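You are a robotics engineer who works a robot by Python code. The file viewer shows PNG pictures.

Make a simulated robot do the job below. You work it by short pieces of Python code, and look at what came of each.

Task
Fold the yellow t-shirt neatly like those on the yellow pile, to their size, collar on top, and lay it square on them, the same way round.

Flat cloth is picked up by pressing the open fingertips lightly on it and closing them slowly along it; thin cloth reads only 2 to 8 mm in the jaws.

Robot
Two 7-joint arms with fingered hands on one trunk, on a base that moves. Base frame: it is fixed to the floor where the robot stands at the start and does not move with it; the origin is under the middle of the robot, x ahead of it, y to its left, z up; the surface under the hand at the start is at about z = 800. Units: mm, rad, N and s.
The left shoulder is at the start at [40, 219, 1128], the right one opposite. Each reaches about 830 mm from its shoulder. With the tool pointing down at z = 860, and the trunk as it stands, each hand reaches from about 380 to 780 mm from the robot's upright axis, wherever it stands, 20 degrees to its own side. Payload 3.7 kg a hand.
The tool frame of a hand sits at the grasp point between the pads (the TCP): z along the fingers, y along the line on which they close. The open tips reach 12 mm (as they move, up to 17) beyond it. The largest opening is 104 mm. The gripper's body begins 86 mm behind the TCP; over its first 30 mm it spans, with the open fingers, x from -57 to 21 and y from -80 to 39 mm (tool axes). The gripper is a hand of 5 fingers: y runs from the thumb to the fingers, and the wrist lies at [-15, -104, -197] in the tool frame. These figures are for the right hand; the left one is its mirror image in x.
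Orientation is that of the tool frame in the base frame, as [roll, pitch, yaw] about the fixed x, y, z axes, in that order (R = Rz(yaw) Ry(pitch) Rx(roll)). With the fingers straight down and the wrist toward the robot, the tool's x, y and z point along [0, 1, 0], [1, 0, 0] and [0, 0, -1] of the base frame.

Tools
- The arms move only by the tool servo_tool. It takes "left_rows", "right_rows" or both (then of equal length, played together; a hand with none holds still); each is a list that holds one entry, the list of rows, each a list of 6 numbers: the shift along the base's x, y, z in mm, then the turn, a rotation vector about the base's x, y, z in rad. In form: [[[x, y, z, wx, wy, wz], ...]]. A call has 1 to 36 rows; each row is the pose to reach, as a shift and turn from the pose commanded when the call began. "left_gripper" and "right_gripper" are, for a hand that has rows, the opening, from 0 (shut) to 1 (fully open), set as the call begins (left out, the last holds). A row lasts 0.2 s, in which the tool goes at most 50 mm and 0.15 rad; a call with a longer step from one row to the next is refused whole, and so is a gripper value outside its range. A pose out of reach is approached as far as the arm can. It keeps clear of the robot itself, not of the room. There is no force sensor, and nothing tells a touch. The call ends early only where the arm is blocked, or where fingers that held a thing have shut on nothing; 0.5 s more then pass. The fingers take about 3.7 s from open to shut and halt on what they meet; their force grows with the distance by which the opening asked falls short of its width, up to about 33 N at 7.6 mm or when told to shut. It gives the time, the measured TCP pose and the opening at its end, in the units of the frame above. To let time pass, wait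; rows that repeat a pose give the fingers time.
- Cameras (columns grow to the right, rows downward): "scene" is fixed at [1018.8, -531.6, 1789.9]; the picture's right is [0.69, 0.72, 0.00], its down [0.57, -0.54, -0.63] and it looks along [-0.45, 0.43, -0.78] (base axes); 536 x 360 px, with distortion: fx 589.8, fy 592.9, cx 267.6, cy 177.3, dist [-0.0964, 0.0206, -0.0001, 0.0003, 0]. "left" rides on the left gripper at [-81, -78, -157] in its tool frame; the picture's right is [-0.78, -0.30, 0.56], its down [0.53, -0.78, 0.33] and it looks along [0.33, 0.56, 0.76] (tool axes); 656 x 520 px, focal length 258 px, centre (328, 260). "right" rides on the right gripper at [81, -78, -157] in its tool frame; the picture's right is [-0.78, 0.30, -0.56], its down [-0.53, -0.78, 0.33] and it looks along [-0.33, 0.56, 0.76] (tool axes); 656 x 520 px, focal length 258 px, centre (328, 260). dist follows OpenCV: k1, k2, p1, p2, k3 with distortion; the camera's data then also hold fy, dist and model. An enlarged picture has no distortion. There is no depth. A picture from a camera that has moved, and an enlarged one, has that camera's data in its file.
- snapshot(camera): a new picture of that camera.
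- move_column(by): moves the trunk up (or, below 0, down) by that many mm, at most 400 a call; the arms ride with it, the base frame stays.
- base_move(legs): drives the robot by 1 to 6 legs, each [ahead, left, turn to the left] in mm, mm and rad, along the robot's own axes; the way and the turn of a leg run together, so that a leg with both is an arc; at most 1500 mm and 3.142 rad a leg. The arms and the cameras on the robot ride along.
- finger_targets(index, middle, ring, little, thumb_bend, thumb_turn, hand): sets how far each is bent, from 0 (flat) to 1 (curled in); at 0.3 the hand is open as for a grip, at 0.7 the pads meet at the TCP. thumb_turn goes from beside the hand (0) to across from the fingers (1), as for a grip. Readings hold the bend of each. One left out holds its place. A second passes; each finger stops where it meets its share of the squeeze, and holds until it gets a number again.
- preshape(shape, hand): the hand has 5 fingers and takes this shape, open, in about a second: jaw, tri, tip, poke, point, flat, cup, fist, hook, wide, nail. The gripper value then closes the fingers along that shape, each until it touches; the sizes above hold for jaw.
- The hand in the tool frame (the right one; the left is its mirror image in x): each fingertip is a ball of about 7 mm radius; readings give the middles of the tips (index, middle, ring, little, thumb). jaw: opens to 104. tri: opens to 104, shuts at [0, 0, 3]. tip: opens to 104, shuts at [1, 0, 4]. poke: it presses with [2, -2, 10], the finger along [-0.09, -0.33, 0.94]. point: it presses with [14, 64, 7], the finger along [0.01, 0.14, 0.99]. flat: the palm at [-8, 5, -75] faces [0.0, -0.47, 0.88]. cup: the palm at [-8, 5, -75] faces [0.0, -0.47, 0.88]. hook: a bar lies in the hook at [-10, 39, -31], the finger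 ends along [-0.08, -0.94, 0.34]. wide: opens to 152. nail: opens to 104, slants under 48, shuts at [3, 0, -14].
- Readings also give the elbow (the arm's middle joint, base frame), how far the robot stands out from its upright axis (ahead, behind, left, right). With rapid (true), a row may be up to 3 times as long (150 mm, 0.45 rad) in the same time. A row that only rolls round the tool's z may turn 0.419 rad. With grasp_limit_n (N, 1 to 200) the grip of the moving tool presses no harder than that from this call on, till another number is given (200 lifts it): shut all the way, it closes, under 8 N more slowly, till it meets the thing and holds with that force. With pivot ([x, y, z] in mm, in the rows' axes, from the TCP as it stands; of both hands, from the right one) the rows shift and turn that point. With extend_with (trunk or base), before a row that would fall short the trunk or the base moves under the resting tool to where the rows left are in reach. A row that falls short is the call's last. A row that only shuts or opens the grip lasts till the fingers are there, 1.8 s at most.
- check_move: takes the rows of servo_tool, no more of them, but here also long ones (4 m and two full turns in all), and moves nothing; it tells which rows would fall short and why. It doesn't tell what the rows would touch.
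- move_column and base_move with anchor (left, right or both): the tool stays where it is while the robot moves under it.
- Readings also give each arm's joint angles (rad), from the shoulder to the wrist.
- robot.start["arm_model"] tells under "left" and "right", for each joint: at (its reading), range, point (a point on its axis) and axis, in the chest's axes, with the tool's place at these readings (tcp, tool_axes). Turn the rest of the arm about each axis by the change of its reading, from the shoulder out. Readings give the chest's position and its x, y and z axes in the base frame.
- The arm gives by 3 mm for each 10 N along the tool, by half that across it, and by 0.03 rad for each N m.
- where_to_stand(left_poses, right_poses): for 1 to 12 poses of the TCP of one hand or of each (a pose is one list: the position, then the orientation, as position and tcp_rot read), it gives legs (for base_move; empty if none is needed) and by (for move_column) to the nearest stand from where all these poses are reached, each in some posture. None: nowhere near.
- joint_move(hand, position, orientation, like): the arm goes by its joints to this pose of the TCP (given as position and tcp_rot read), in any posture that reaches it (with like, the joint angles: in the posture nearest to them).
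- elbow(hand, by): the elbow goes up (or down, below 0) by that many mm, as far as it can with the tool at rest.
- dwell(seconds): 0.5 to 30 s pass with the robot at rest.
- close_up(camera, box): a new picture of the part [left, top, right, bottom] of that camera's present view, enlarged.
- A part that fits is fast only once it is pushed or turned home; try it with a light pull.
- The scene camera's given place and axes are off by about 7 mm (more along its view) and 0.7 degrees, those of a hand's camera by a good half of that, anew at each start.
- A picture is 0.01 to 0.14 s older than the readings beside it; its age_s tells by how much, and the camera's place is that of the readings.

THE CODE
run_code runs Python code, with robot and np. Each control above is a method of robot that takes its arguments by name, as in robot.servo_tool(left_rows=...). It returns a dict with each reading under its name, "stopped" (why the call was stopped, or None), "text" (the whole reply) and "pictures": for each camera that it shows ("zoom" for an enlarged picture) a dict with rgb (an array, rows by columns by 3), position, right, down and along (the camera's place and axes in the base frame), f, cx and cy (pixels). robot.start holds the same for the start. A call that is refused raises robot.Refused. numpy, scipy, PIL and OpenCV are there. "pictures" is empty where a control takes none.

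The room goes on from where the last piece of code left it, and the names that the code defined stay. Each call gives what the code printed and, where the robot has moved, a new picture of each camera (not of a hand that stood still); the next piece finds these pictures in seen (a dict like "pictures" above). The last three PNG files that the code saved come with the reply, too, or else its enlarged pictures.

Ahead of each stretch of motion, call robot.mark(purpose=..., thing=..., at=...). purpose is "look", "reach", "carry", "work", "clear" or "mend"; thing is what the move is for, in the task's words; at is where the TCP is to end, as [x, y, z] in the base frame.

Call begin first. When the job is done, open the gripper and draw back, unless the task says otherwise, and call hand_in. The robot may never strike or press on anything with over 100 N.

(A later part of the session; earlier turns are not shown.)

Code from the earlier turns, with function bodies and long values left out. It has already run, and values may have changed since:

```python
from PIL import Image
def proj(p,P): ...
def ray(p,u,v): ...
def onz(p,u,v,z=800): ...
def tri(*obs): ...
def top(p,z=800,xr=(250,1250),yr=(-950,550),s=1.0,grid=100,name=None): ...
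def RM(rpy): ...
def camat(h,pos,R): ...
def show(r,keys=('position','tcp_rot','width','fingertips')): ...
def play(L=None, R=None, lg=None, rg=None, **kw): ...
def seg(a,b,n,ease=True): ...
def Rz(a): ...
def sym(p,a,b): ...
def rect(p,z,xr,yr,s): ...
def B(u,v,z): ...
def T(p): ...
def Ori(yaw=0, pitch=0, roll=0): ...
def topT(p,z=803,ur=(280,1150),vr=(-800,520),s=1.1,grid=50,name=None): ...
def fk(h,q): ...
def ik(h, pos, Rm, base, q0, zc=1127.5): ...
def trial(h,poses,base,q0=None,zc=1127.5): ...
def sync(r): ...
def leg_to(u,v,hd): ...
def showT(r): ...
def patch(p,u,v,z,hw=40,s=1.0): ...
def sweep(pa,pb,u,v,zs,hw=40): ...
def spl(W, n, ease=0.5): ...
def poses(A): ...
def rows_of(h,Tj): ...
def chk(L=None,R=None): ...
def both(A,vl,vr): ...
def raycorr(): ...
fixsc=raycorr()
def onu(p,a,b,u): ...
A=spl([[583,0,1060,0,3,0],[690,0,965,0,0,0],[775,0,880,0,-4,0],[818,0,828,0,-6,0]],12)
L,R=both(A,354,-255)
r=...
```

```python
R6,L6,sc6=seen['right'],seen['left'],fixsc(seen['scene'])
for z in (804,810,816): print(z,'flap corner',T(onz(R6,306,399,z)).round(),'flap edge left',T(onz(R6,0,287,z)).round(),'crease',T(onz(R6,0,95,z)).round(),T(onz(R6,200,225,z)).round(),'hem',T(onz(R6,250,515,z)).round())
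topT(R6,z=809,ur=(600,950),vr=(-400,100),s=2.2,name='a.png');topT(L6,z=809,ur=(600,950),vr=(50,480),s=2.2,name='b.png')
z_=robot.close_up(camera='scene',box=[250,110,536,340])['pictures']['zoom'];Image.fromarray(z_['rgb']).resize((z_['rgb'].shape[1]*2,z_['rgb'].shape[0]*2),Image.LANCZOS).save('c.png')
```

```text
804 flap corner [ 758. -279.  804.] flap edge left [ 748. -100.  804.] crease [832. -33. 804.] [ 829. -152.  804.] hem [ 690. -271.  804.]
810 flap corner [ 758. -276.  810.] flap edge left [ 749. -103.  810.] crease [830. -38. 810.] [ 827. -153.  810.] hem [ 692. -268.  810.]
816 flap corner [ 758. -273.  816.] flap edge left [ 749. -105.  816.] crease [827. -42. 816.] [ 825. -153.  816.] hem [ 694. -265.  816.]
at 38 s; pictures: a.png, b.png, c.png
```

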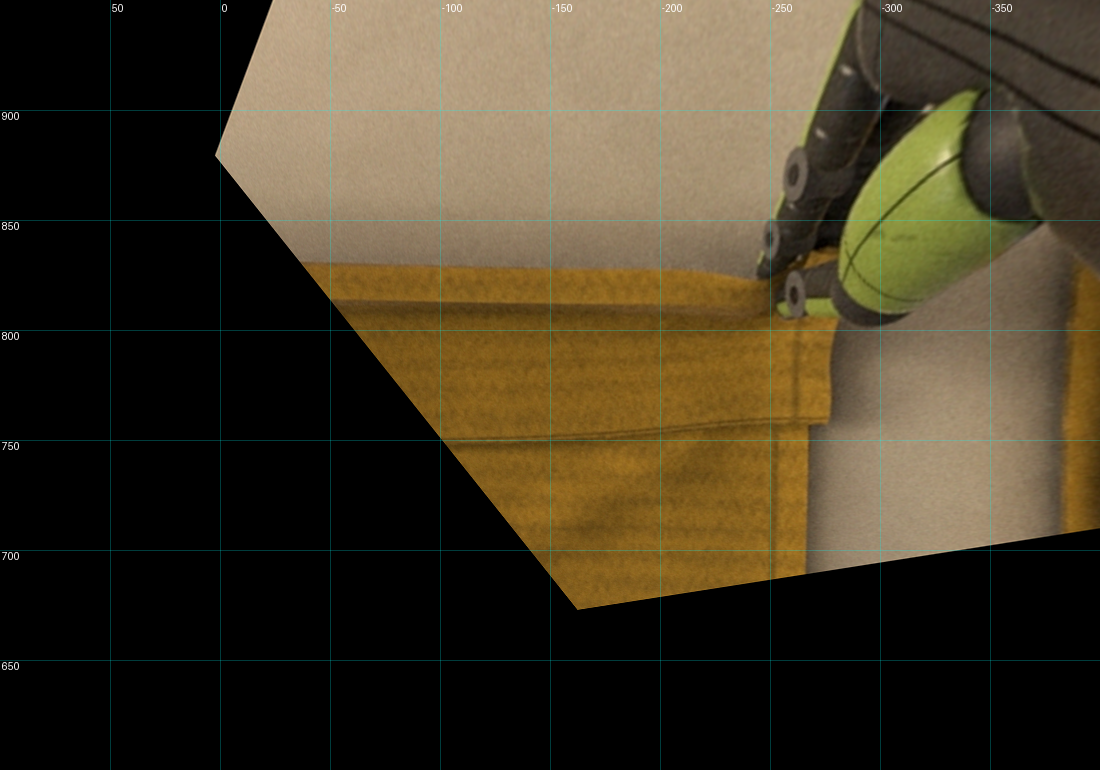

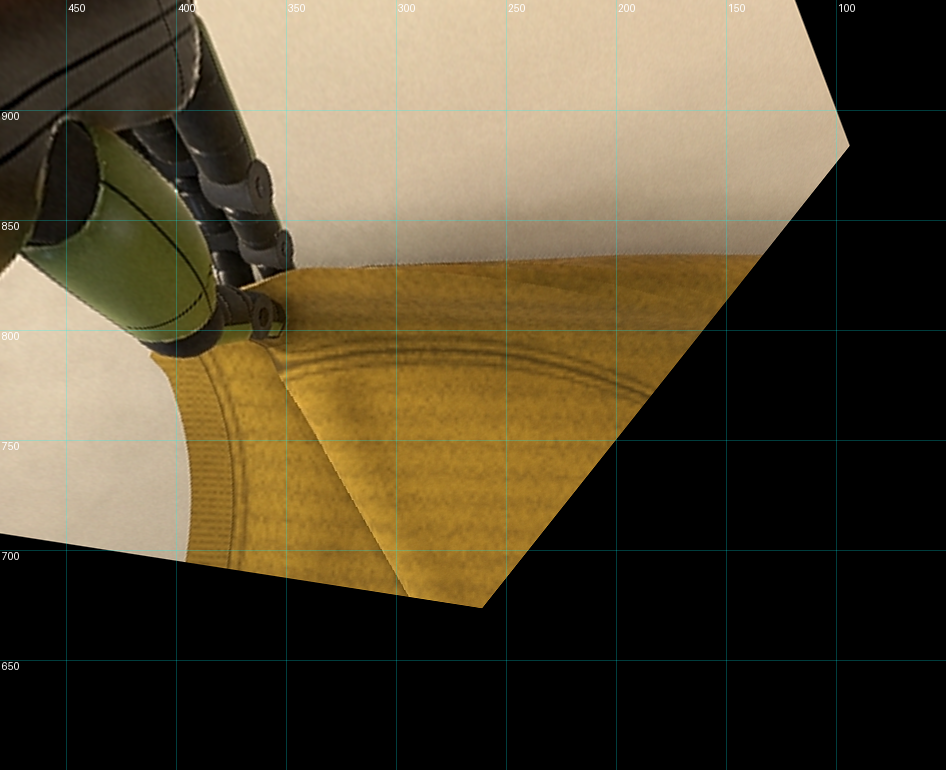

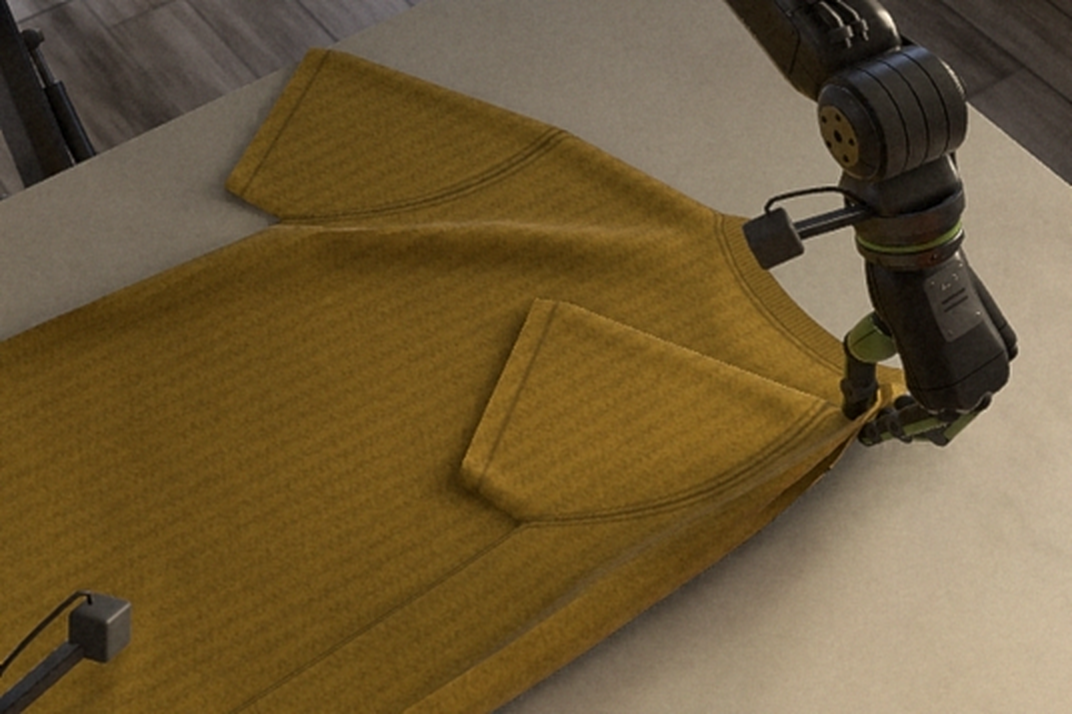

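```python
L=poses([[u,354,z,0,p,0] for u,z,p in [(820,828,-5),(822,828,-4),(824,828,-3),(825,828,-3),(825,828,-3),(825,827,-3),(825,826,-3),(825,824,-3),(825,822,-3)]])
R=poses([[u,v,z,0,p,0] for u,v,z,p in [(826,-256,828,-4),(838,-257,827,-2),(848,-257,826,0),(850,-257,826,0),(847,-257,831,0),(838,-257,834,-1),(827,-257,832,-2),(819,-257,828,-3),(816,-257,824,-3)]])
if chk(L,R):
    robot.mark(purpose='work',thing='yellow t-shirt',at=B(816,-257,824).tolist())
    r=play(L=L,R=R);showT(r)
    q=fixsc(robot.snapshot(camera='scene')['pictures']['scene']);topT(q,z=804,ur=(280,1000),vr=(-450,520),s=1.3,name='a.png')
    topT(robot.snapshot(camera='right')['pictures']['right'],z=809,ur=(600,950),vr=(-400,100),s=2.2,name='b.png')
```

```text
every row is in reach
left fingertips at the last pose, as now bent (base frame): [[874.0, 196.0, 818.0], [875.0, 214.0, 818.0], [878.0, 229.0, 822.0], [885.0, 244.0, 834.0], [858.0, 203.0, 821.0]]
right fingertips at the last pose, as now bent (base frame): [[761.0, -392.0, 820.0], [757.0, -408.0, 819.0], [752.0, -424.0, 823.0], [752.0, -439.0, 836.0], [747.0, -396.0, 822.0]]
t 40.0 stopped None base [124.4  45.1] 0.1
left [825.2 354.  822.1] cmd [825. 354. 822.] w 0.0 tips [[-5.2, 1.0, 3.6], [11.6, -1.4, 3.8], [27.1, -1.4, -0.3], [43.5, 1.6, -11.7], [-1.8, -16.1, 2.3]]
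right [ 816.4 -257.3  824. ] cmd [ 816. -257.  824.] w 0.0 tips [[5.9, 3.0, 3.6], [-10.7, 1.6, 5.1], [-26.8, 0.4, 0.7], [-41.1, 2.3, -11.6], [-1.0, -10.2, 3.6]]
at 41 s; pictures: scene, right, left, a.png, b.png
```

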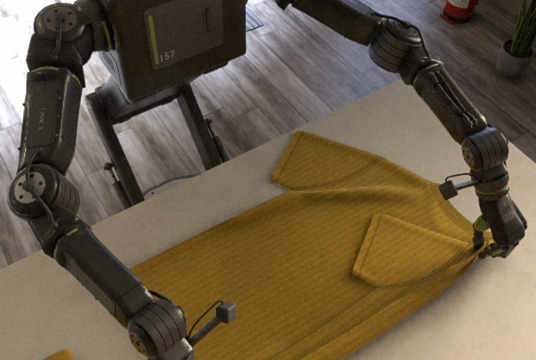

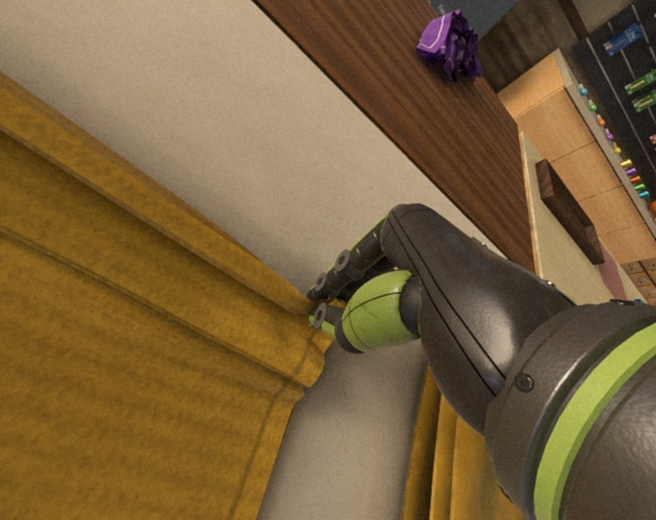

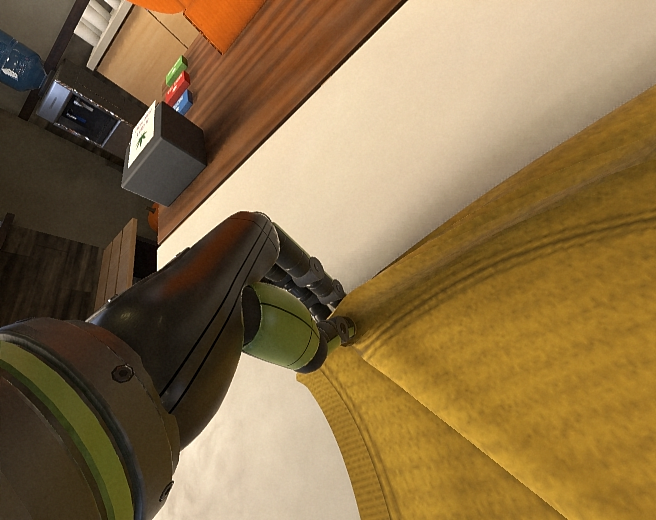

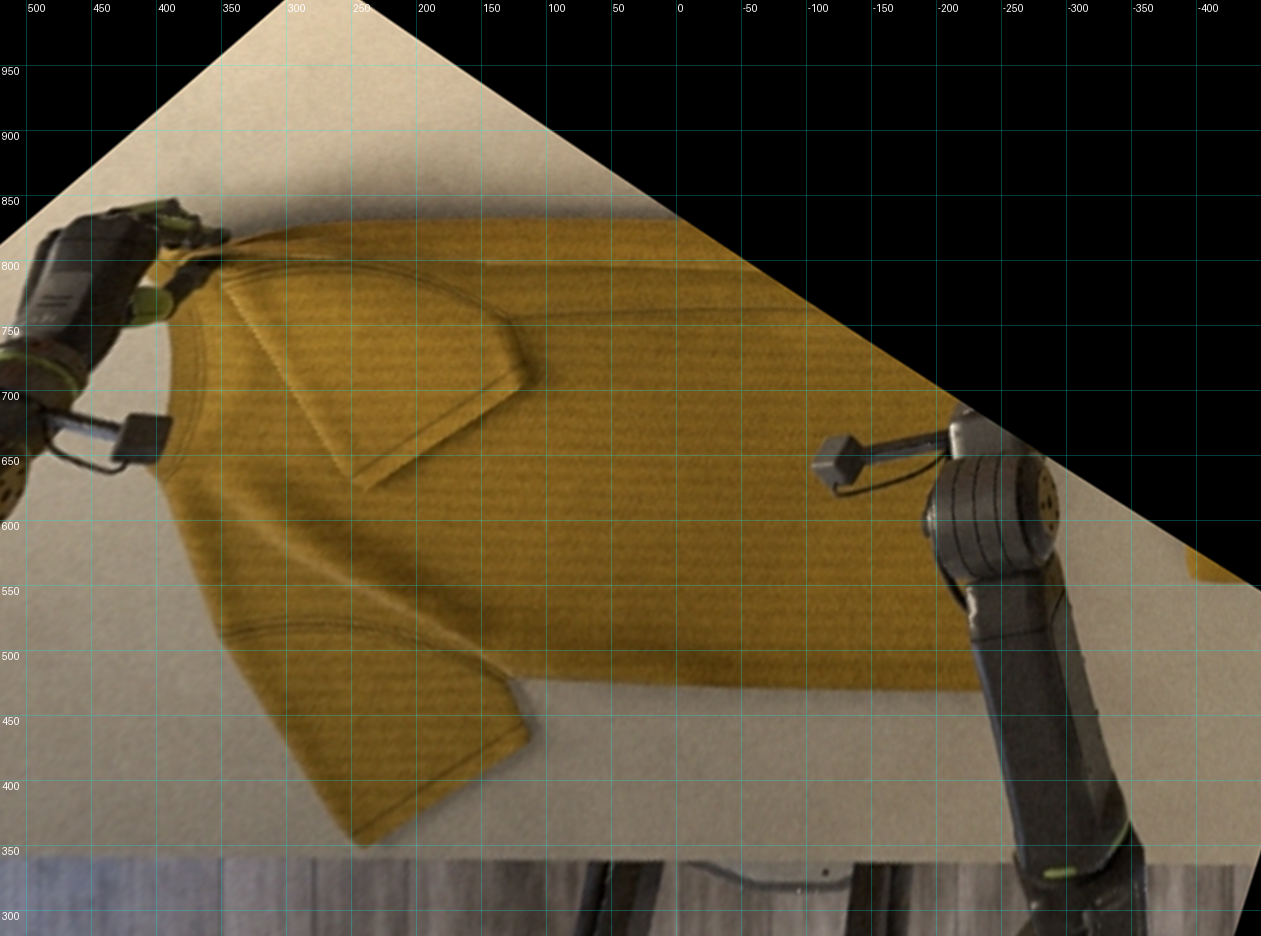

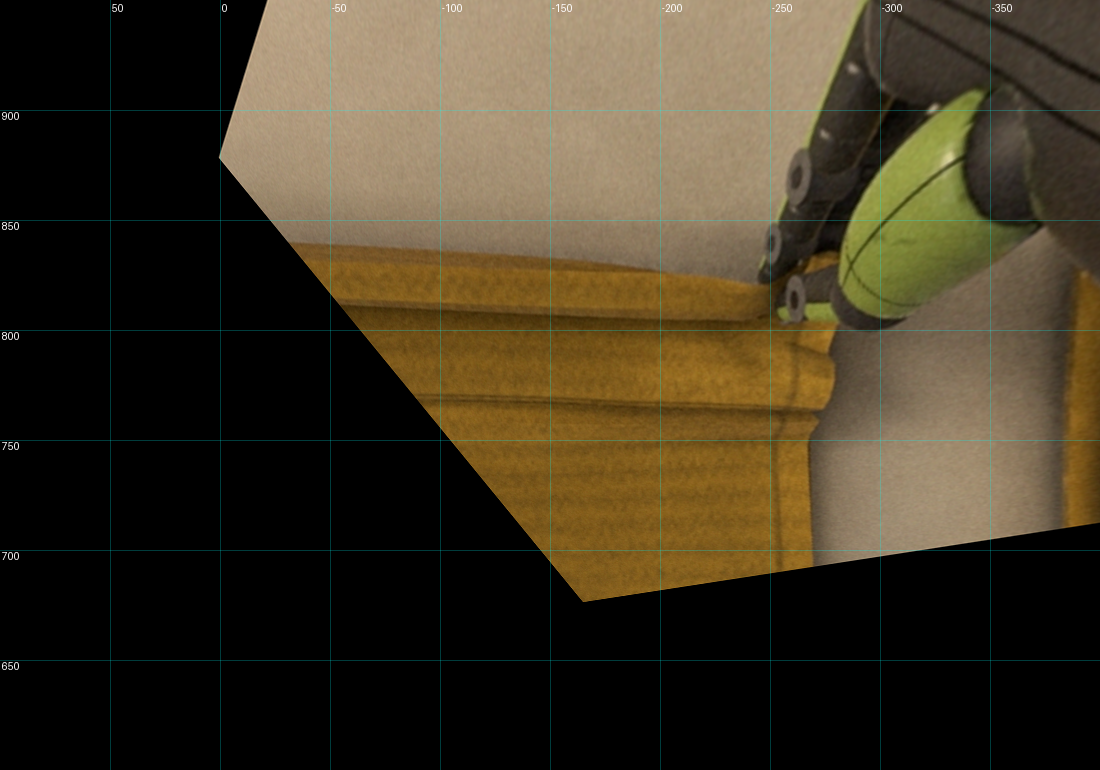

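```python
robot.mark(purpose='clear',thing='yellow t-shirt',at=B(790,354,930).tolist())
pr=[(0,0),(0,0),(0,1),(0,3),(0,7),(1,15),(2,28),(0,48),(-8,72),(-20,94),(-35,108)]
L=poses([[825+a,354,822+b_,0,-3,0] for a,b_ in pr]);R=poses([[816+a,-257,824+b_,0,-3,0] for a,b_ in pr])
r=play(L=L,R=R,lg=0.5,rg=0.5);showT(r)
def views(names=('scene','left','right'),z=808,ur=(300,950),vr=(-450,480),s=1.4):
    o={}
    for n in names:
        p=robot.snapshot(camera=n)['pictures'][n]
        if n=='scene':p=fixsc(p)
        o[n]=p;topT(p,z=z,ur=ur,vr=vr,s=s,name='v_'+n+'.png')
    return o
V7=views()
```

```text
t 46.0 stopped None base [124.3  45.1] 0.1
left [790.  352.6 931.1] cmd [790. 354. 930.] w 52.1 tips [[-5.9, 33.1, 4.6], [10.5, 33.2, 3.4], [27.7, 33.5, 0.0], [42.6, 35.5, -12.6], [0.4, -33.6, 3.1]]
right [ 780.1 -257.1  932.4] cmd [ 781. -257.  932.] w 52.1 tips [[5.8, 32.7, 3.6], [-10.9, 33.2, 4.4], [-27.7, 34.0, 0.1], [-42.8, 34.9, -12.6], [0.4, -34.1, 2.5]]
at 46 s; pictures: scene, right, left, v_scene.png, v_left.png, v_right.png
```

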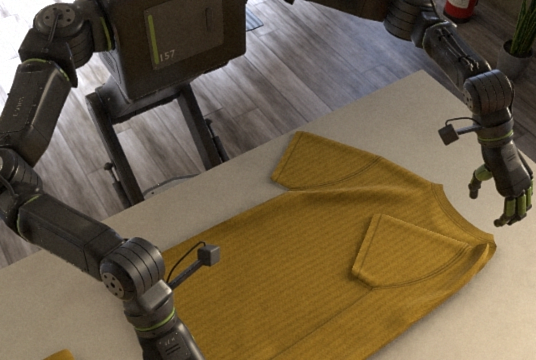

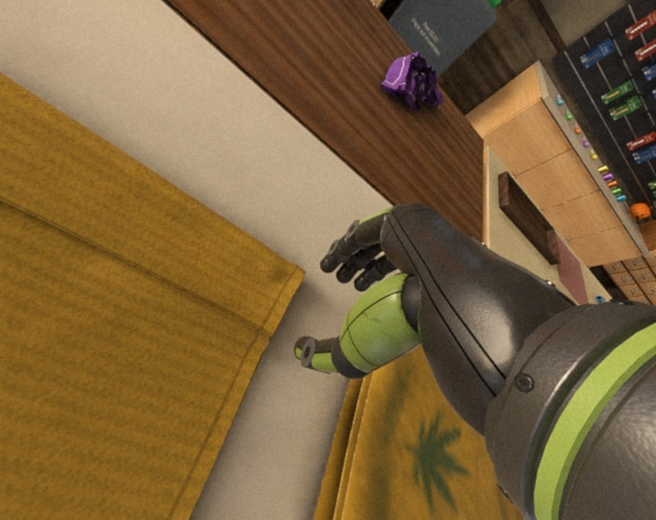

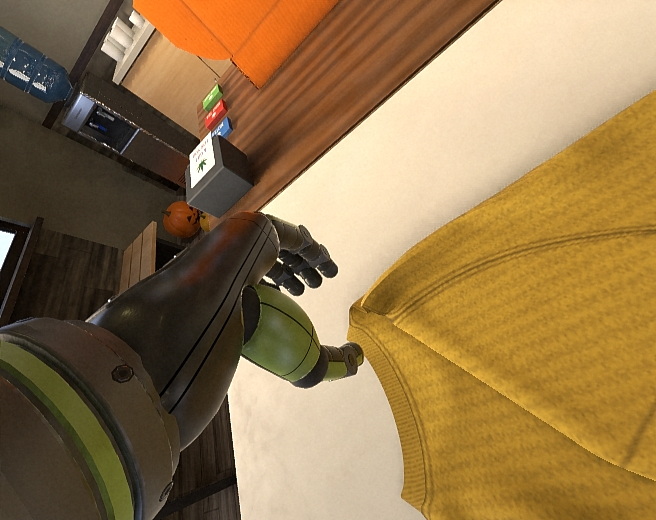

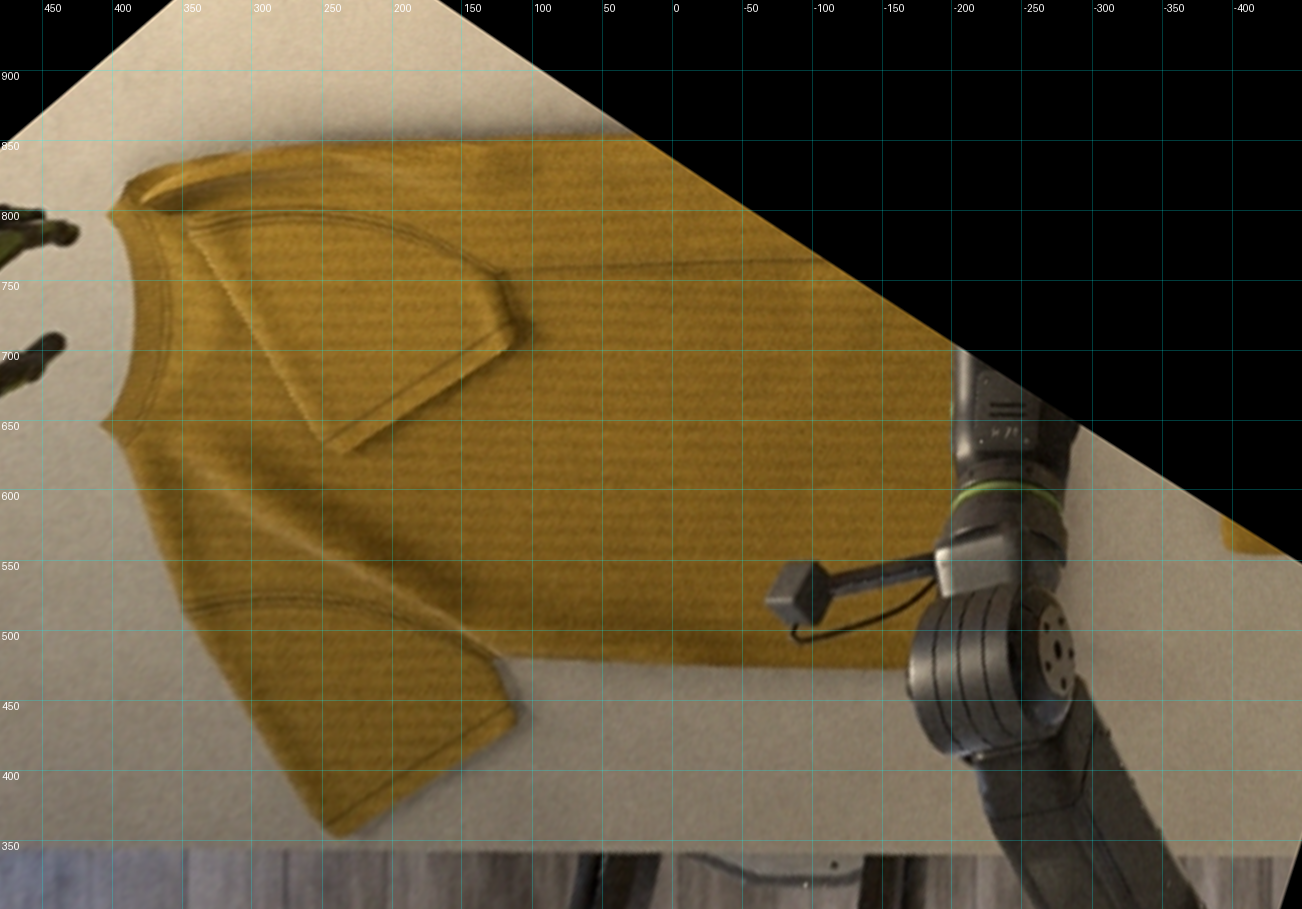

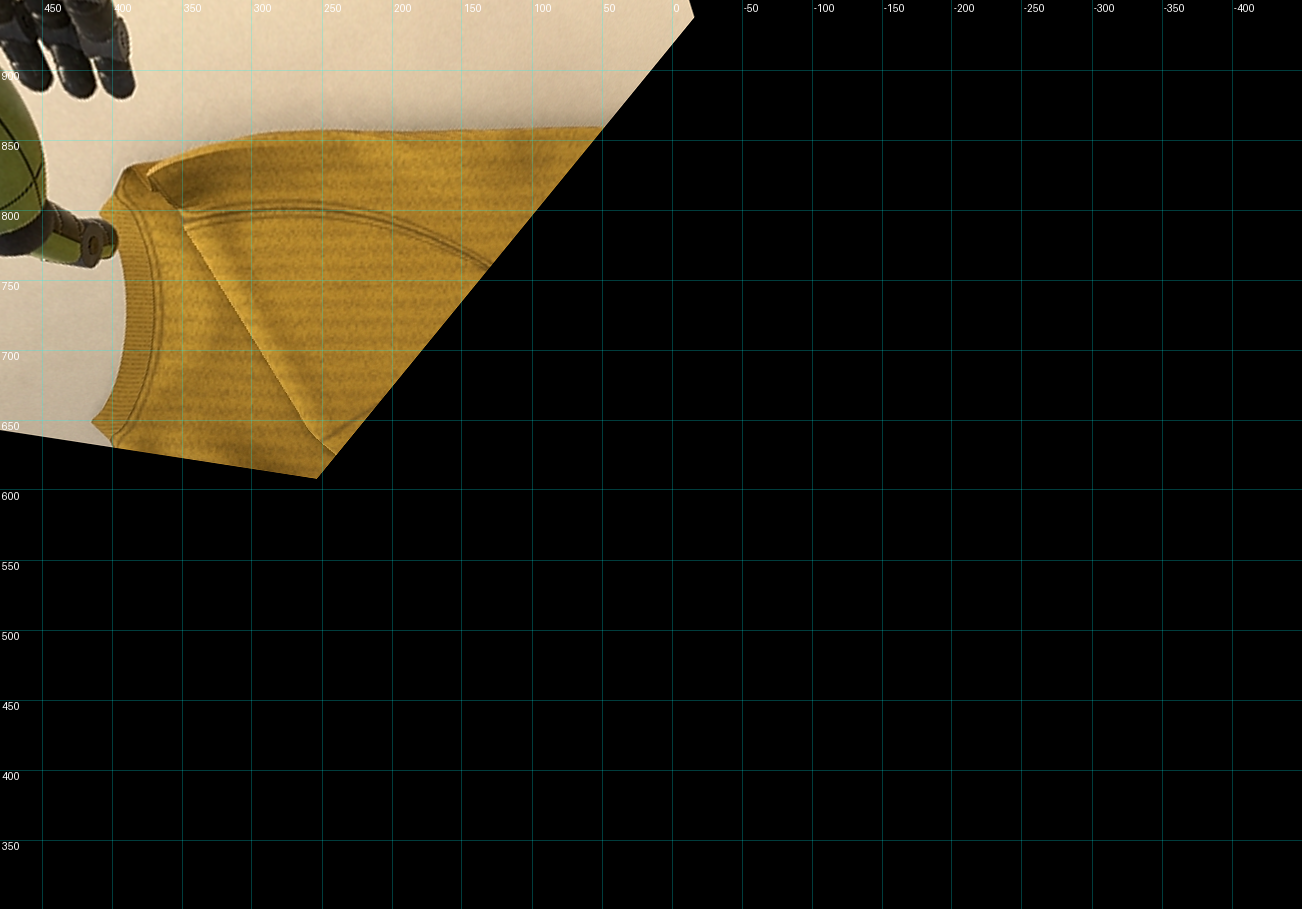

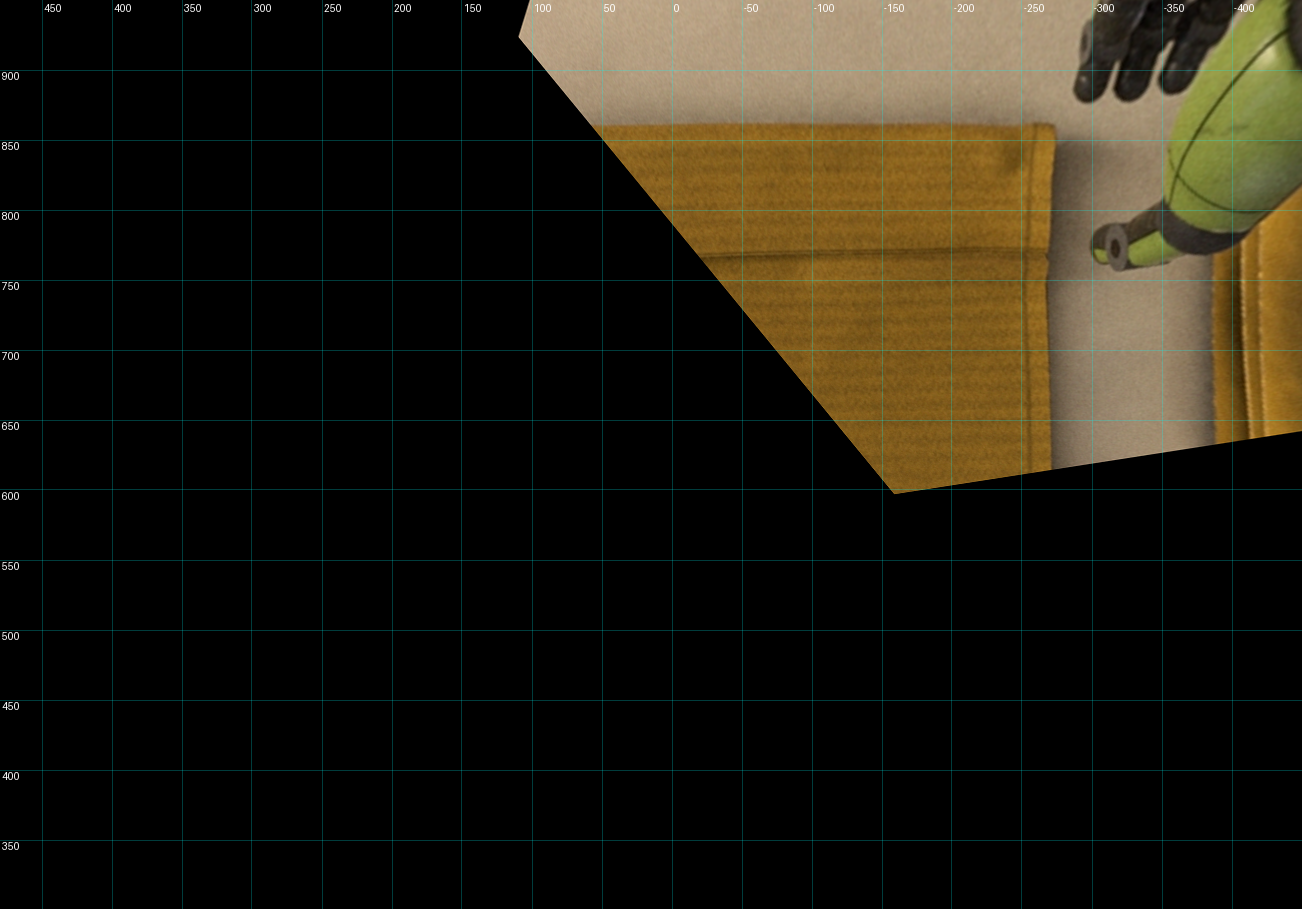

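```python
def zoom(cam,box,name):
    p=robot.close_up(camera=cam,box=box)['pictures']['zoom'];Image.fromarray(p['rgb']).resize((int(p['rgb'].shape[1]*1.6),int(p['rgb'].shape[0]*1.6)),Image.LANCZOS).save(name);return p
zoom('left',[330,200,510,380],'a.png');zoom('scene',[420,190,520,300],'b.png')
base=(124,45,0)
for zc in (1127.5,1190,1228):
  for yaw in (0,-25,-55):
    print(zc,yaw)
    trial('left',[((600,290,900),(yaw/2,0,0)),((392,232,813),(yaw,0,0)),((450,232,920),(yaw,-5,0)),((586,232,990),(yaw,-10,0)),((780,232,825),(yaw,-10,0))],base,zc=zc)
for yaw in (0,-25,-55):
    chk(L=[(B(600,290,900),Ori(yaw/2)),(B(392,232,880),Ori(yaw)),(B(392,232,813),Ori(yaw))])
```

```text
1127.5 0
left (600, 290, 900) (0.0, 0, 0) err 0.0 0.0 [ 1.16  1.09 -1.2   2.12  0.87 -1.32  1.03] [ 318.  537. 1070.]
left (392, 232, 813) (0, 0, 0) err 51.0 10.5 [ 0.62  0.97 -1.16  2.46  0.49 -1.6   1.3 ] [286. 516. 976.]
left (450, 232, 920) (0, -5, 0) err 20.3 6.3 [ 0.86  0.85 -0.74  2.46  0.99 -1.95  1.18] [341. 494. 997.]
left (586, 232, 990) (0, -10, 0) err 0.0 0.0 [ 1.14  0.7  -0.75  2.01  1.01 -1.94  0.92] [ 400.  458. 1036.]
left (780, 232, 825) (0, -10, 0) err 0.0 0.0 [ 1.13  0.37 -0.95  1.01  0.77 -1.28  0.49] [ 444.  364. 1011.]
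1127.5 -25
left (600, 290, 900) (-12.5, 0, 0) err 0.0 0.0 [ 1.18  1.14 -1.21  2.08  1.   -1.16  0.76] [ 306.  545. 1078.]
left (392, 232, 813) (-25, 0, 0) err 35.5 8.7 [ 0.73  1.35 -1.32  2.46  0.67 -0.84  0.85] [ 227.  570. 1066.]
left (450, 232, 920) (-25, -5, 0) err 13.3 4.1 [ 1.11  1.18 -1.06  2.46  1.21 -1.38  0.79] [ 293.  551. 1077.]
left (586, 232, 990) (-25, -10, 0) err 0.0 0.0 [ 1.36  0.89 -1.05  1.96  1.32 -1.56  0.56] [ 377.  500. 1093.]
left (780, 232, 825) (-25, -10, 0) err 0.0 0.0 [ 1.25  0.42 -1.18  0.91  1.19 -1.11 -0.01] [ 449.  378. 1042.]
1127.5 -55
left (600, 290, 900) (-27.5, 0, 0) err 0.0 0.0 [ 1.19  1.17 -1.22  2.01  1.21 -1.02  0.39] [ 298.  550. 1082.]
left (392, 232, 813) (-55, 0, 0) err 9.5 2.7 [ 0.87  1.43 -1.43  2.46  1.02 -0.66  0.16] [ 216.  576. 1089.]
left (450, 232, 920) (-55, -5, 0) err 0.0 0.0 [ 1.23  1.3  -1.21  2.43  1.44 -1.11  0.17] [ 266.  565. 1100.]
left (586, 232, 990) (-55, -10, 0) err 0.0 0.0 [ 1.47  0.92 -1.19  1.84  1.61 -1.4  -0.05] [ 372.  505. 1115.]
left (780, 232, 825) (-55, -10, 0) err 0.1 0.0 [ 1.33  0.32 -1.25  0.59  1.57 -1.17 -0.8 ] [ 465.  347. 1061.]
1190 0
left (600, 290, 900) (0.0, 0, 0) err 0.0 0.0 [ 1.02  1.07 -1.24  2.07  0.71 -1.21  1.07] [ 312.  534. 1108.]
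left (392, 232, 813) (0, 0, 0) err 22.7 1.1 [ 0.46  1.05 -1.4   2.46 -0.02 -1.41  1.49] [ 246.  529. 1035.]
left (450, 232, 920) (0, -5, 0) err 18.0 4.8 [ 0.78  0.97 -0.99  2.46  0.76 -1.69  1.23] [ 310.  516. 1060.]
left (586, 232, 990) (0, -10, 0) err 0.0 0.0 [ 1.06  0.79 -0.9   2.05  0.95 -1.74  0.97] [ 377.  478. 1088.]
left (780, 232, 825) (0, -10, 0) err 0.0 0.0 [ 1.09  0.35 -1.05  0.9   0.8  -1.11  0.49] [ 440.  356. 1059.]
1190 -25
left (600, 290, 900) (-12.5, 0, 0) err 0.0 0.0 [ 1.04  1.12 -1.26  2.04  0.84 -1.03  0.81] [ 302.  542. 1118.]
left (392, 232, 813) (-25, 0, 0) err 10.4 1.6 [ 0.53  1.26 -1.42  2.46  0.12 -0.92  1.12] [ 226.  561. 1093.]
left (450, 232, 920) (-25, -5, 0) err 10.0 2.8 [ 0.92  1.2  -1.15  2.46  0.92 -1.23  0.82] [ 276.  553. 1116.]
left (586, 232, 990) (-25, -10, 0) err 0.0 0.0 [ 1.21  0.91 -1.08  1.99  1.2  -1.44  0.56] [ 364.  504. 1127.]
left (780, 232, 825) (-25, -10, 0) err 0.0 0.0 [ 1.16  0.36 -1.16  0.78  1.17 -1.   -0.09] [ 446.  360. 1076.]
1190 -55
left (600, 290, 900) (-27.5, 0, 0) err 0.0 0.0 [ 1.08  1.15 -1.29  1.97  1.08 -0.88  0.42] [ 297.  547. 1126.]
left (392, 232, 813) (-55, 0, 0) err 0.0 0.0 [ 0.72  1.35 -1.5   2.39  0.62 -0.59  0.36] [ 226.  569. 1124.]
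left (450, 232, 920) (-55, -5, 0) err 0.0 0.0 [ 1.07  1.29 -1.3   2.4   1.23 -0.97  0.17] [ 263.  563. 1143.]
left (586, 232, 990) (-55, -10, 0) err 0.0 0.0 [ 1.34  0.94 -1.23  1.87  1.51 -1.29 -0.06] [ 364.  510. 1150.]
left (780, 232, 825) (-55, -10, 0) err 0.2 0.0 [ 1.25  0.21 -1.2   0.35  1.57 -1.09 -0.97] [ 466.  312. 1100.]
1228 0
left (600, 290, 900) (0.0, 0, 0) err 0.0 0.0 [ 0.93  1.05 -1.25  2.03  0.62 -1.14  1.09] [ 309.  530. 1129.]
left (392, 232, 813) (0, 0, 0) err 0.0 0.0 [ 0.43  1.05 -1.48  2.43 -0.14 -1.37  1.55] [ 240.  530. 1071.]
left (450, 232, 920) (0, -5, 0) err 11.5 2.6 [ 0.75  1.02 -1.16  2.46  0.58 -1.55  1.3 ] [ 296.  525. 1101.]
left (586, 232, 990) (0, -10, 0) err 0.0 0.0 [ 1.05  0.83 -1.02  2.04  0.91 -1.62  1.01] [ 367.  487. 1125.]
left (780, 232, 825) (0, -10, 0) err 0.0 0.0 [ 1.07  0.31 -1.13  0.79  0.83 -1.    0.48] [ 440.  345. 1090.]
1228 -25
left (600, 290, 900) (-12.5, 0, 0) err 0.0 0.0 [ 0.95  1.1  -1.27  1.99  0.75 -0.96  0.83] [ 301.  538. 1140.]
left (392, 232, 813) (-25, 0, 0) err 0.0 0.0 [ 0.45  1.21 -1.45  2.4  -0.02 -0.93  1.18] [ 225.  554. 1111.]
left (450, 232, 920) (-25, -5, 0) err 3.1 0.7 [ 0.83  1.2  -1.25  2.46  0.71 -1.16  0.89] [ 269.  553. 1144.]
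left (586, 232, 990) (-25, -10, 0) err 0.0 0.0 [ 1.15  0.92 -1.13  1.99  1.13 -1.36  0.56] [ 357.  506. 1152.]
left (780, 232, 825) (-25, -10, 0) err 0.1 0.0 [ 1.11  0.31 -1.16  0.65  1.18 -0.92 -0.17] [ 446.  343. 1101.]
1228 -55
left (600, 290, 900) (-27.5, 0, 0) err 0.0 0.0 [ 1.01  1.13 -1.32  1.92  1.   -0.8   0.43] [ 298.  543. 1151.]
left (392, 232, 813) (-55, 0, 0) err 0.0 0.0 [ 0.62  1.28 -1.5   2.29  0.52 -0.54  0.39] [ 230.  563. 1141.]
left (450, 232, 920) (-55, -5, 0) err 0.0 0.0 [ 0.96  1.26 -1.34  2.35  1.11 -0.9   0.17] [ 263.  561. 1167.]
left (586, 232, 990) (-55, -10, 0) err 0.0 0.0 [ 1.25  0.94 -1.24  1.87  1.45 -1.22 -0.08] [ 359.  510. 1171.]
left (780, 232, 825) (-55, -10, 0) err 3.7 1.1 [ 1.22  0.11 -1.14  0.14  1.57 -1.02 -1.12] [ 467.  282. 1129.]
left hand would fall short: row 2, 3 (row 2: joint 4 at its end (1 is at the shoulder); short by 108.0 mm and 0.0 rad; the last pose is in reach with the trunk moved by 100.0 mm; with extend_with the robot looks for a place from which the rows are in reach)
left fingertips at the last pose, as now bent (base frame): [[458.0, 147.0, 809.0], [461.0, 164.0, 809.0], [465.0, 180.0, 813.0], [469.0, 195.0, 825.0], [393.0, 165.0, 810.0]]
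left hand would fall short: row 2, 3 (row 2: joint 4 at its end (1 is at the shoulder); short by 93.0 mm and 0.087 rad; the last pose is in reach with the trunk moved by 100.0 mm; with extend_with the robot looks for a place from which the rows are in reach)
left fingertips at the last pose, as now bent (base frame): [[450.0, 135.0, 809.0], [460.0, 149.0, 809.0], [471.0, 162.0, 813.0], [480.0, 174.0, 825.0], [399.0, 178.0, 810.0]]
left hand would fall short: row 2, 3 (row 2: joint 4 at its end (1 is at the shoulder); short by 46.0 mm and 0.087 rad; the last pose is in reach with the trunk moved by 50.0 mm; with extend_with the robot looks for a place from which the rows are in reach)
left fingertips at the last pose, as now bent (base frame): [[435.0, 126.0, 809.0], [451.0, 133.0, 809.0], [466.0, 140.0, 813.0], [481.0, 145.0, 825.0], [413.0, 190.0, 810.0]]
at 46 s; pictures: scene, a.png, b.png
```

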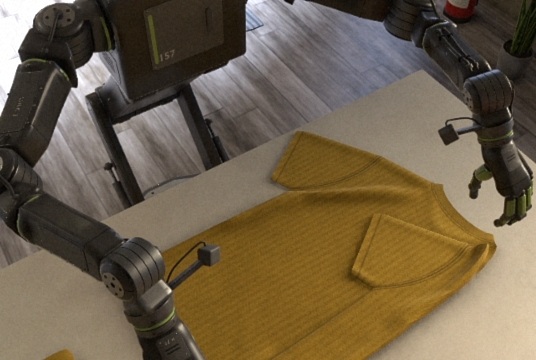

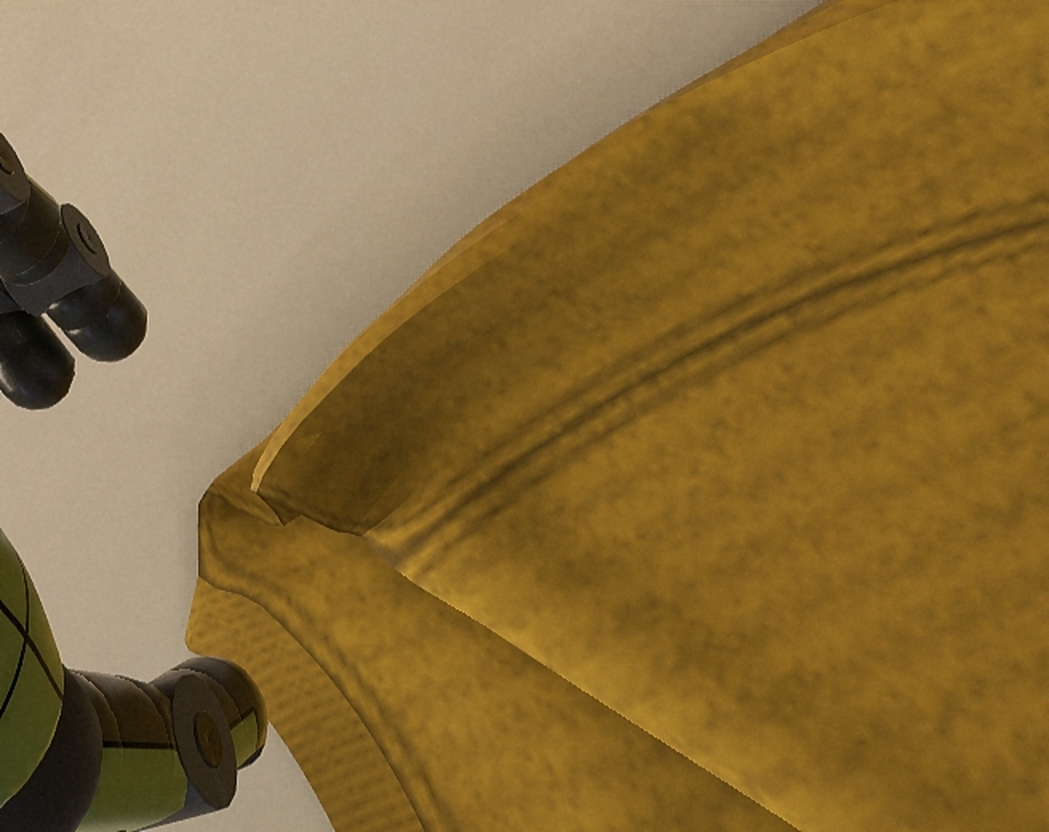

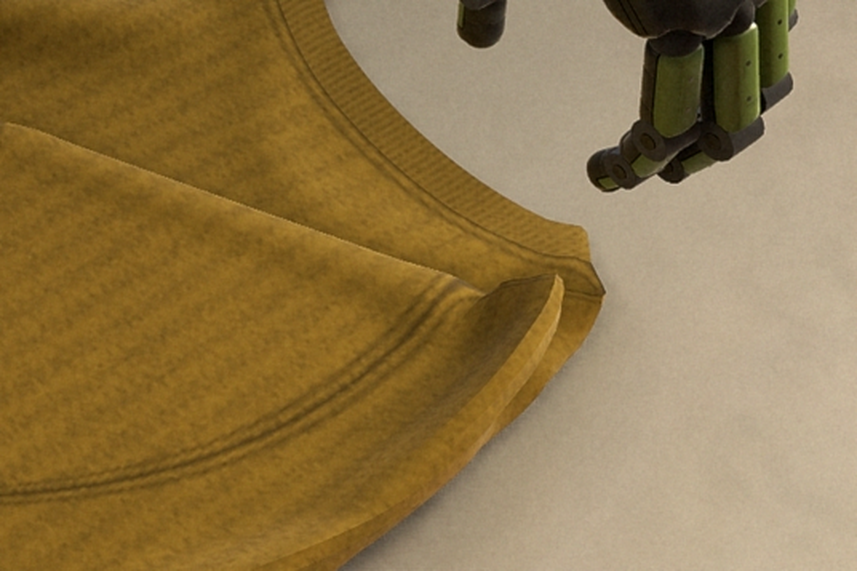

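```python
za=zoom('left',[330,200,510,380],'a.png');zb=fixsc(zoom('scene',[420,190,520,300],'b.png'))
for n,pa,pb in (('ridge top',(255,490),(557,275)),('seam',(385,555),(462,293)),('A',(205,500),(603,293)),('collar tip',(187,642),(585,228)),('neck',(200,580),(590,260)),('valley',(365,535),(482,297))):
    X,e=tri((za,pa[0]/1.6,pa[1]/1.6),(zb,pb[0]/1.6,pb[1]/1.6));print(n,T(X).round(),e)
```

```text
ridge top [814. 364. 832.] [2.1, 2.1]
seam [792. 349. 804.] [3.2, 3.2]
A [825. 384. 816.] [1.7, 1.7]
collar tip [797. 408. 807.] [1.7, 1.7]
neck [809. 397. 809.] [1.8, 1.8]
valley [799. 351. 807.] [2.5, 2.5]
at 46 s; pictures: a.png, b.png
```

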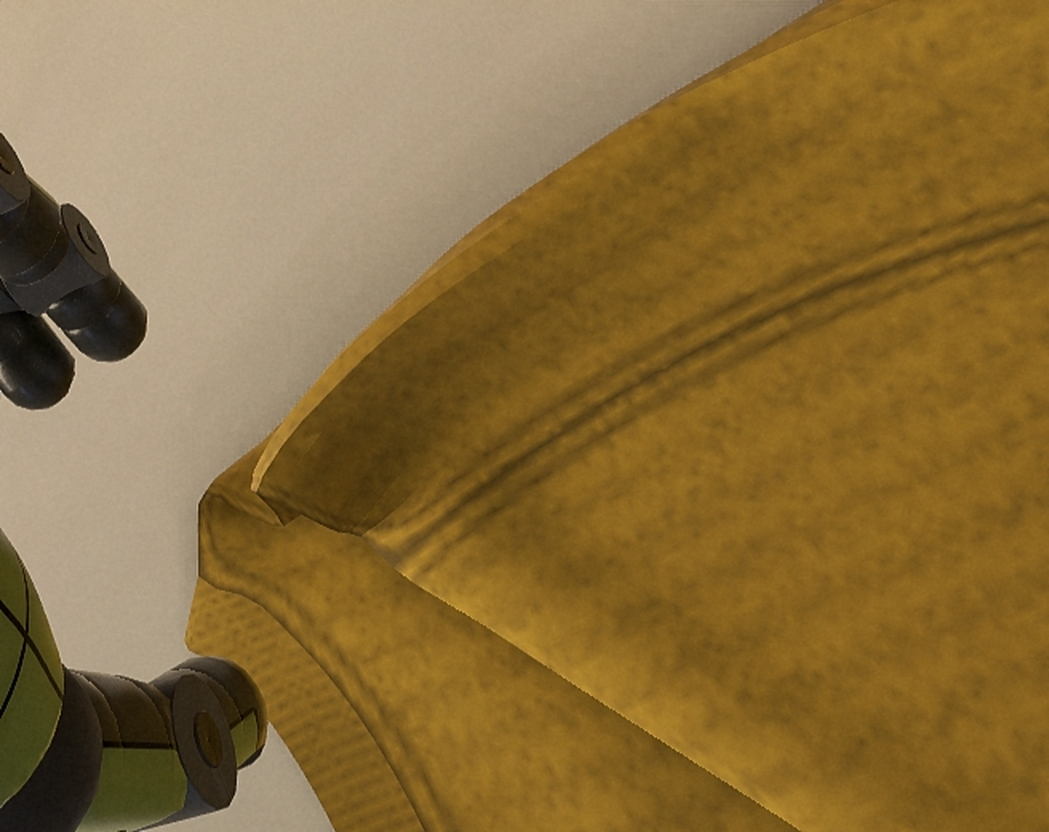

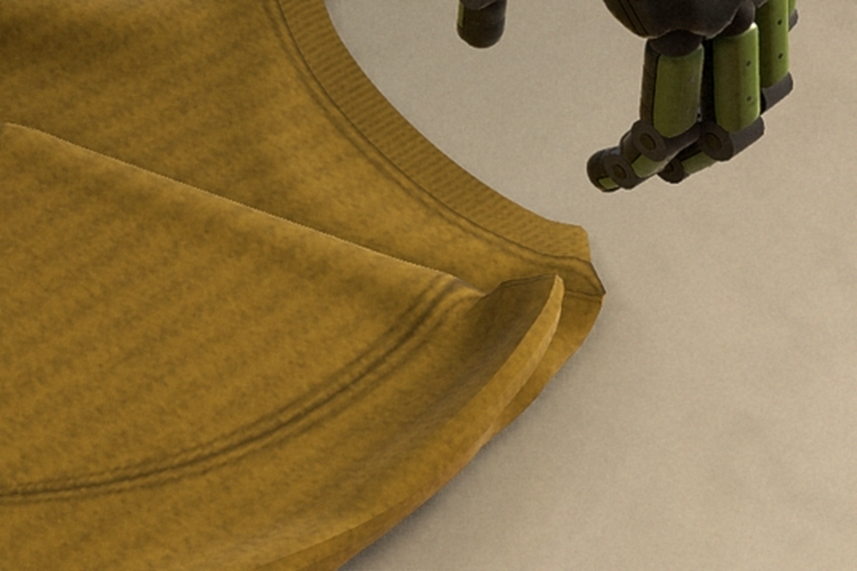

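```python
robot.mark(purpose='mend',thing='yellow t-shirt',at=B(821,351,828).tolist())
L=poses(spl([[790,354,930,0,-3,0],[816,351,880,0,0,0],[821,351,828,0,0,0]],5))
r=play(L=L,lg=0.4)
r=play(L=[L[-1]]*4,lg=0);showT(r)
zoom('left',[260,220,440,400],'a.png');zoom('scene',[420,190,520,300],'b.png')
```

```text
t 51.0 stopped None base [124.3  45.1] 0.1
left [821.3 350.7 827.7] cmd [821. 351. 828.] w 0.0 tips [[-7.8, 3.0, 4.5], [10.7, 3.2, 5.8], [27.9, -0.1, -0.3], [43.6, 1.9, -12.7], [0.3, -12.1, 4.0]]
right [ 780.1 -257.2  932.3] cmd [ 781. -257.  932.] w 52.1 tips [[5.8, 32.7, 3.6], [-10.9, 33.2, 4.4], [-27.7, 34.0, 0.1], [-42.8, 34.9, -12.6], [0.4, -34.1, 2.5]]
at 51 s; pictures: scene, left, a.png, b.png
```

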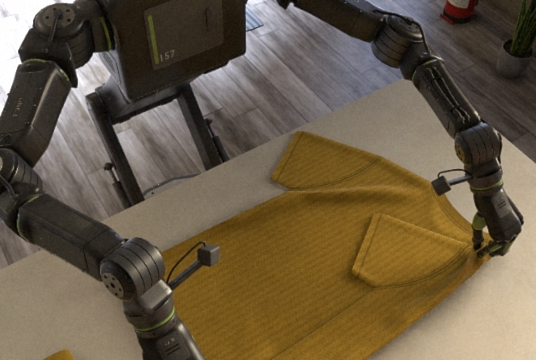

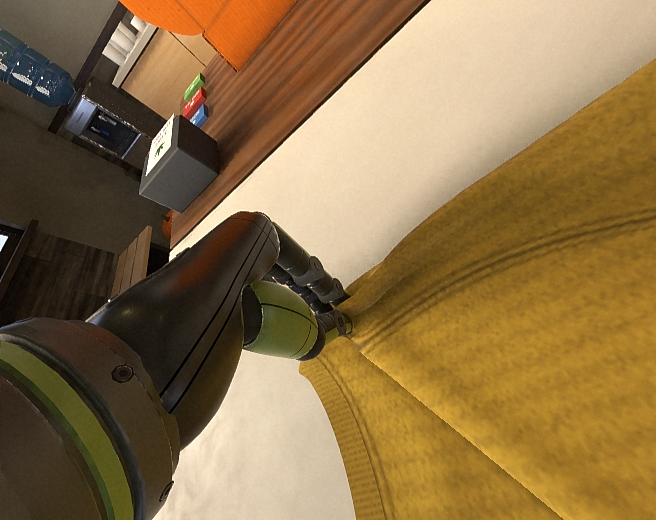

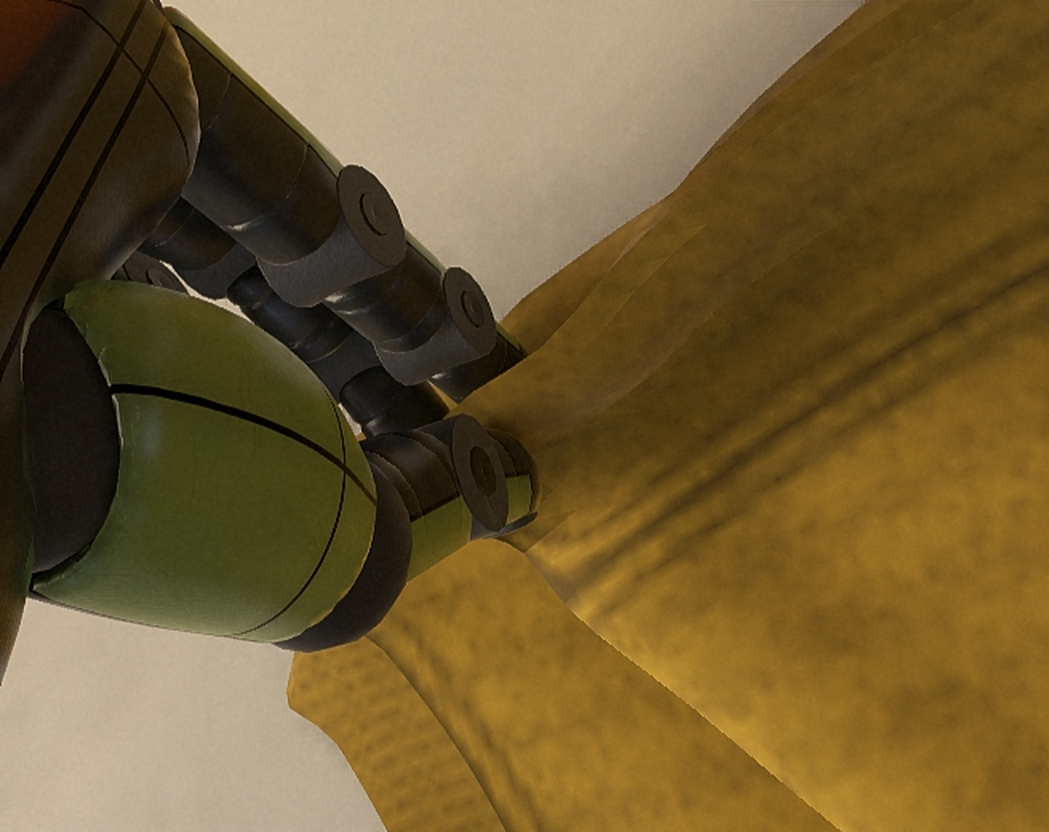

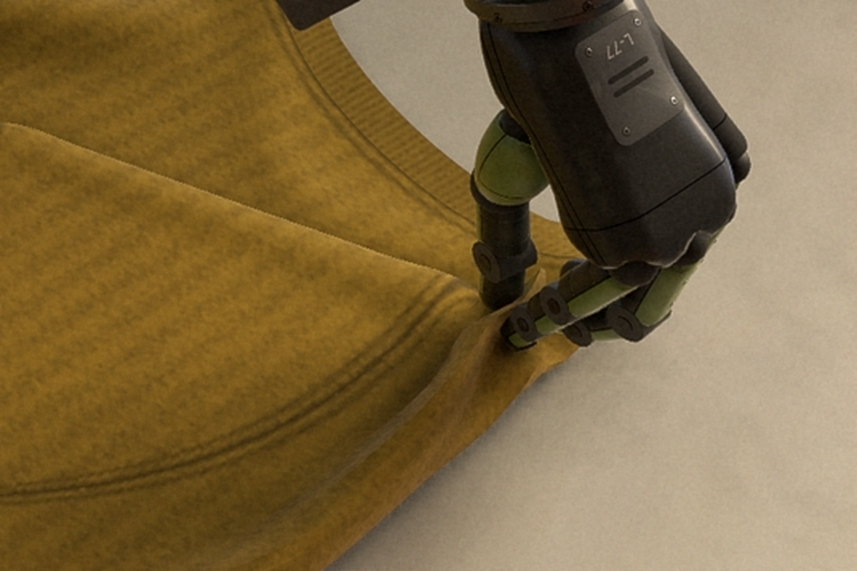

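```python
L=poses([[u,351,z,0,0,0] for u,z in [(821,838),(820,852),(820,863),(822,865),(826,856),(830,842),(831,830),(830,825)]])
r=play(L=L);showT(r)
zoom('left',[260,200,460,400],'a.png');zoom('scene',[420,190,520,300],'b.png')
```

```text
t 53.0 stopped None base [124.3  45.1] 0.1
left [829.7 350.5 825. ] cmd [830. 351. 825.] w 0.0 tips [[-7.8, 3.0, 4.5], [10.7, 3.2, 5.8], [27.9, -0.1, -0.3], [43.6, 1.9, -12.7], [0.3, -12.1, 4.0]]
right [ 780.  -257.1  932.4] cmd [ 781. -257.  932.] w 52.1 tips [[5.8, 32.7, 3.6], [-10.9, 33.2, 4.4], [-27.7, 34.0, 0.1], [-42.8, 34.9, -12.6], [0.4, -34.1, 2.5]]
at 53 s; pictures: scene, left, a.png, b.png
```

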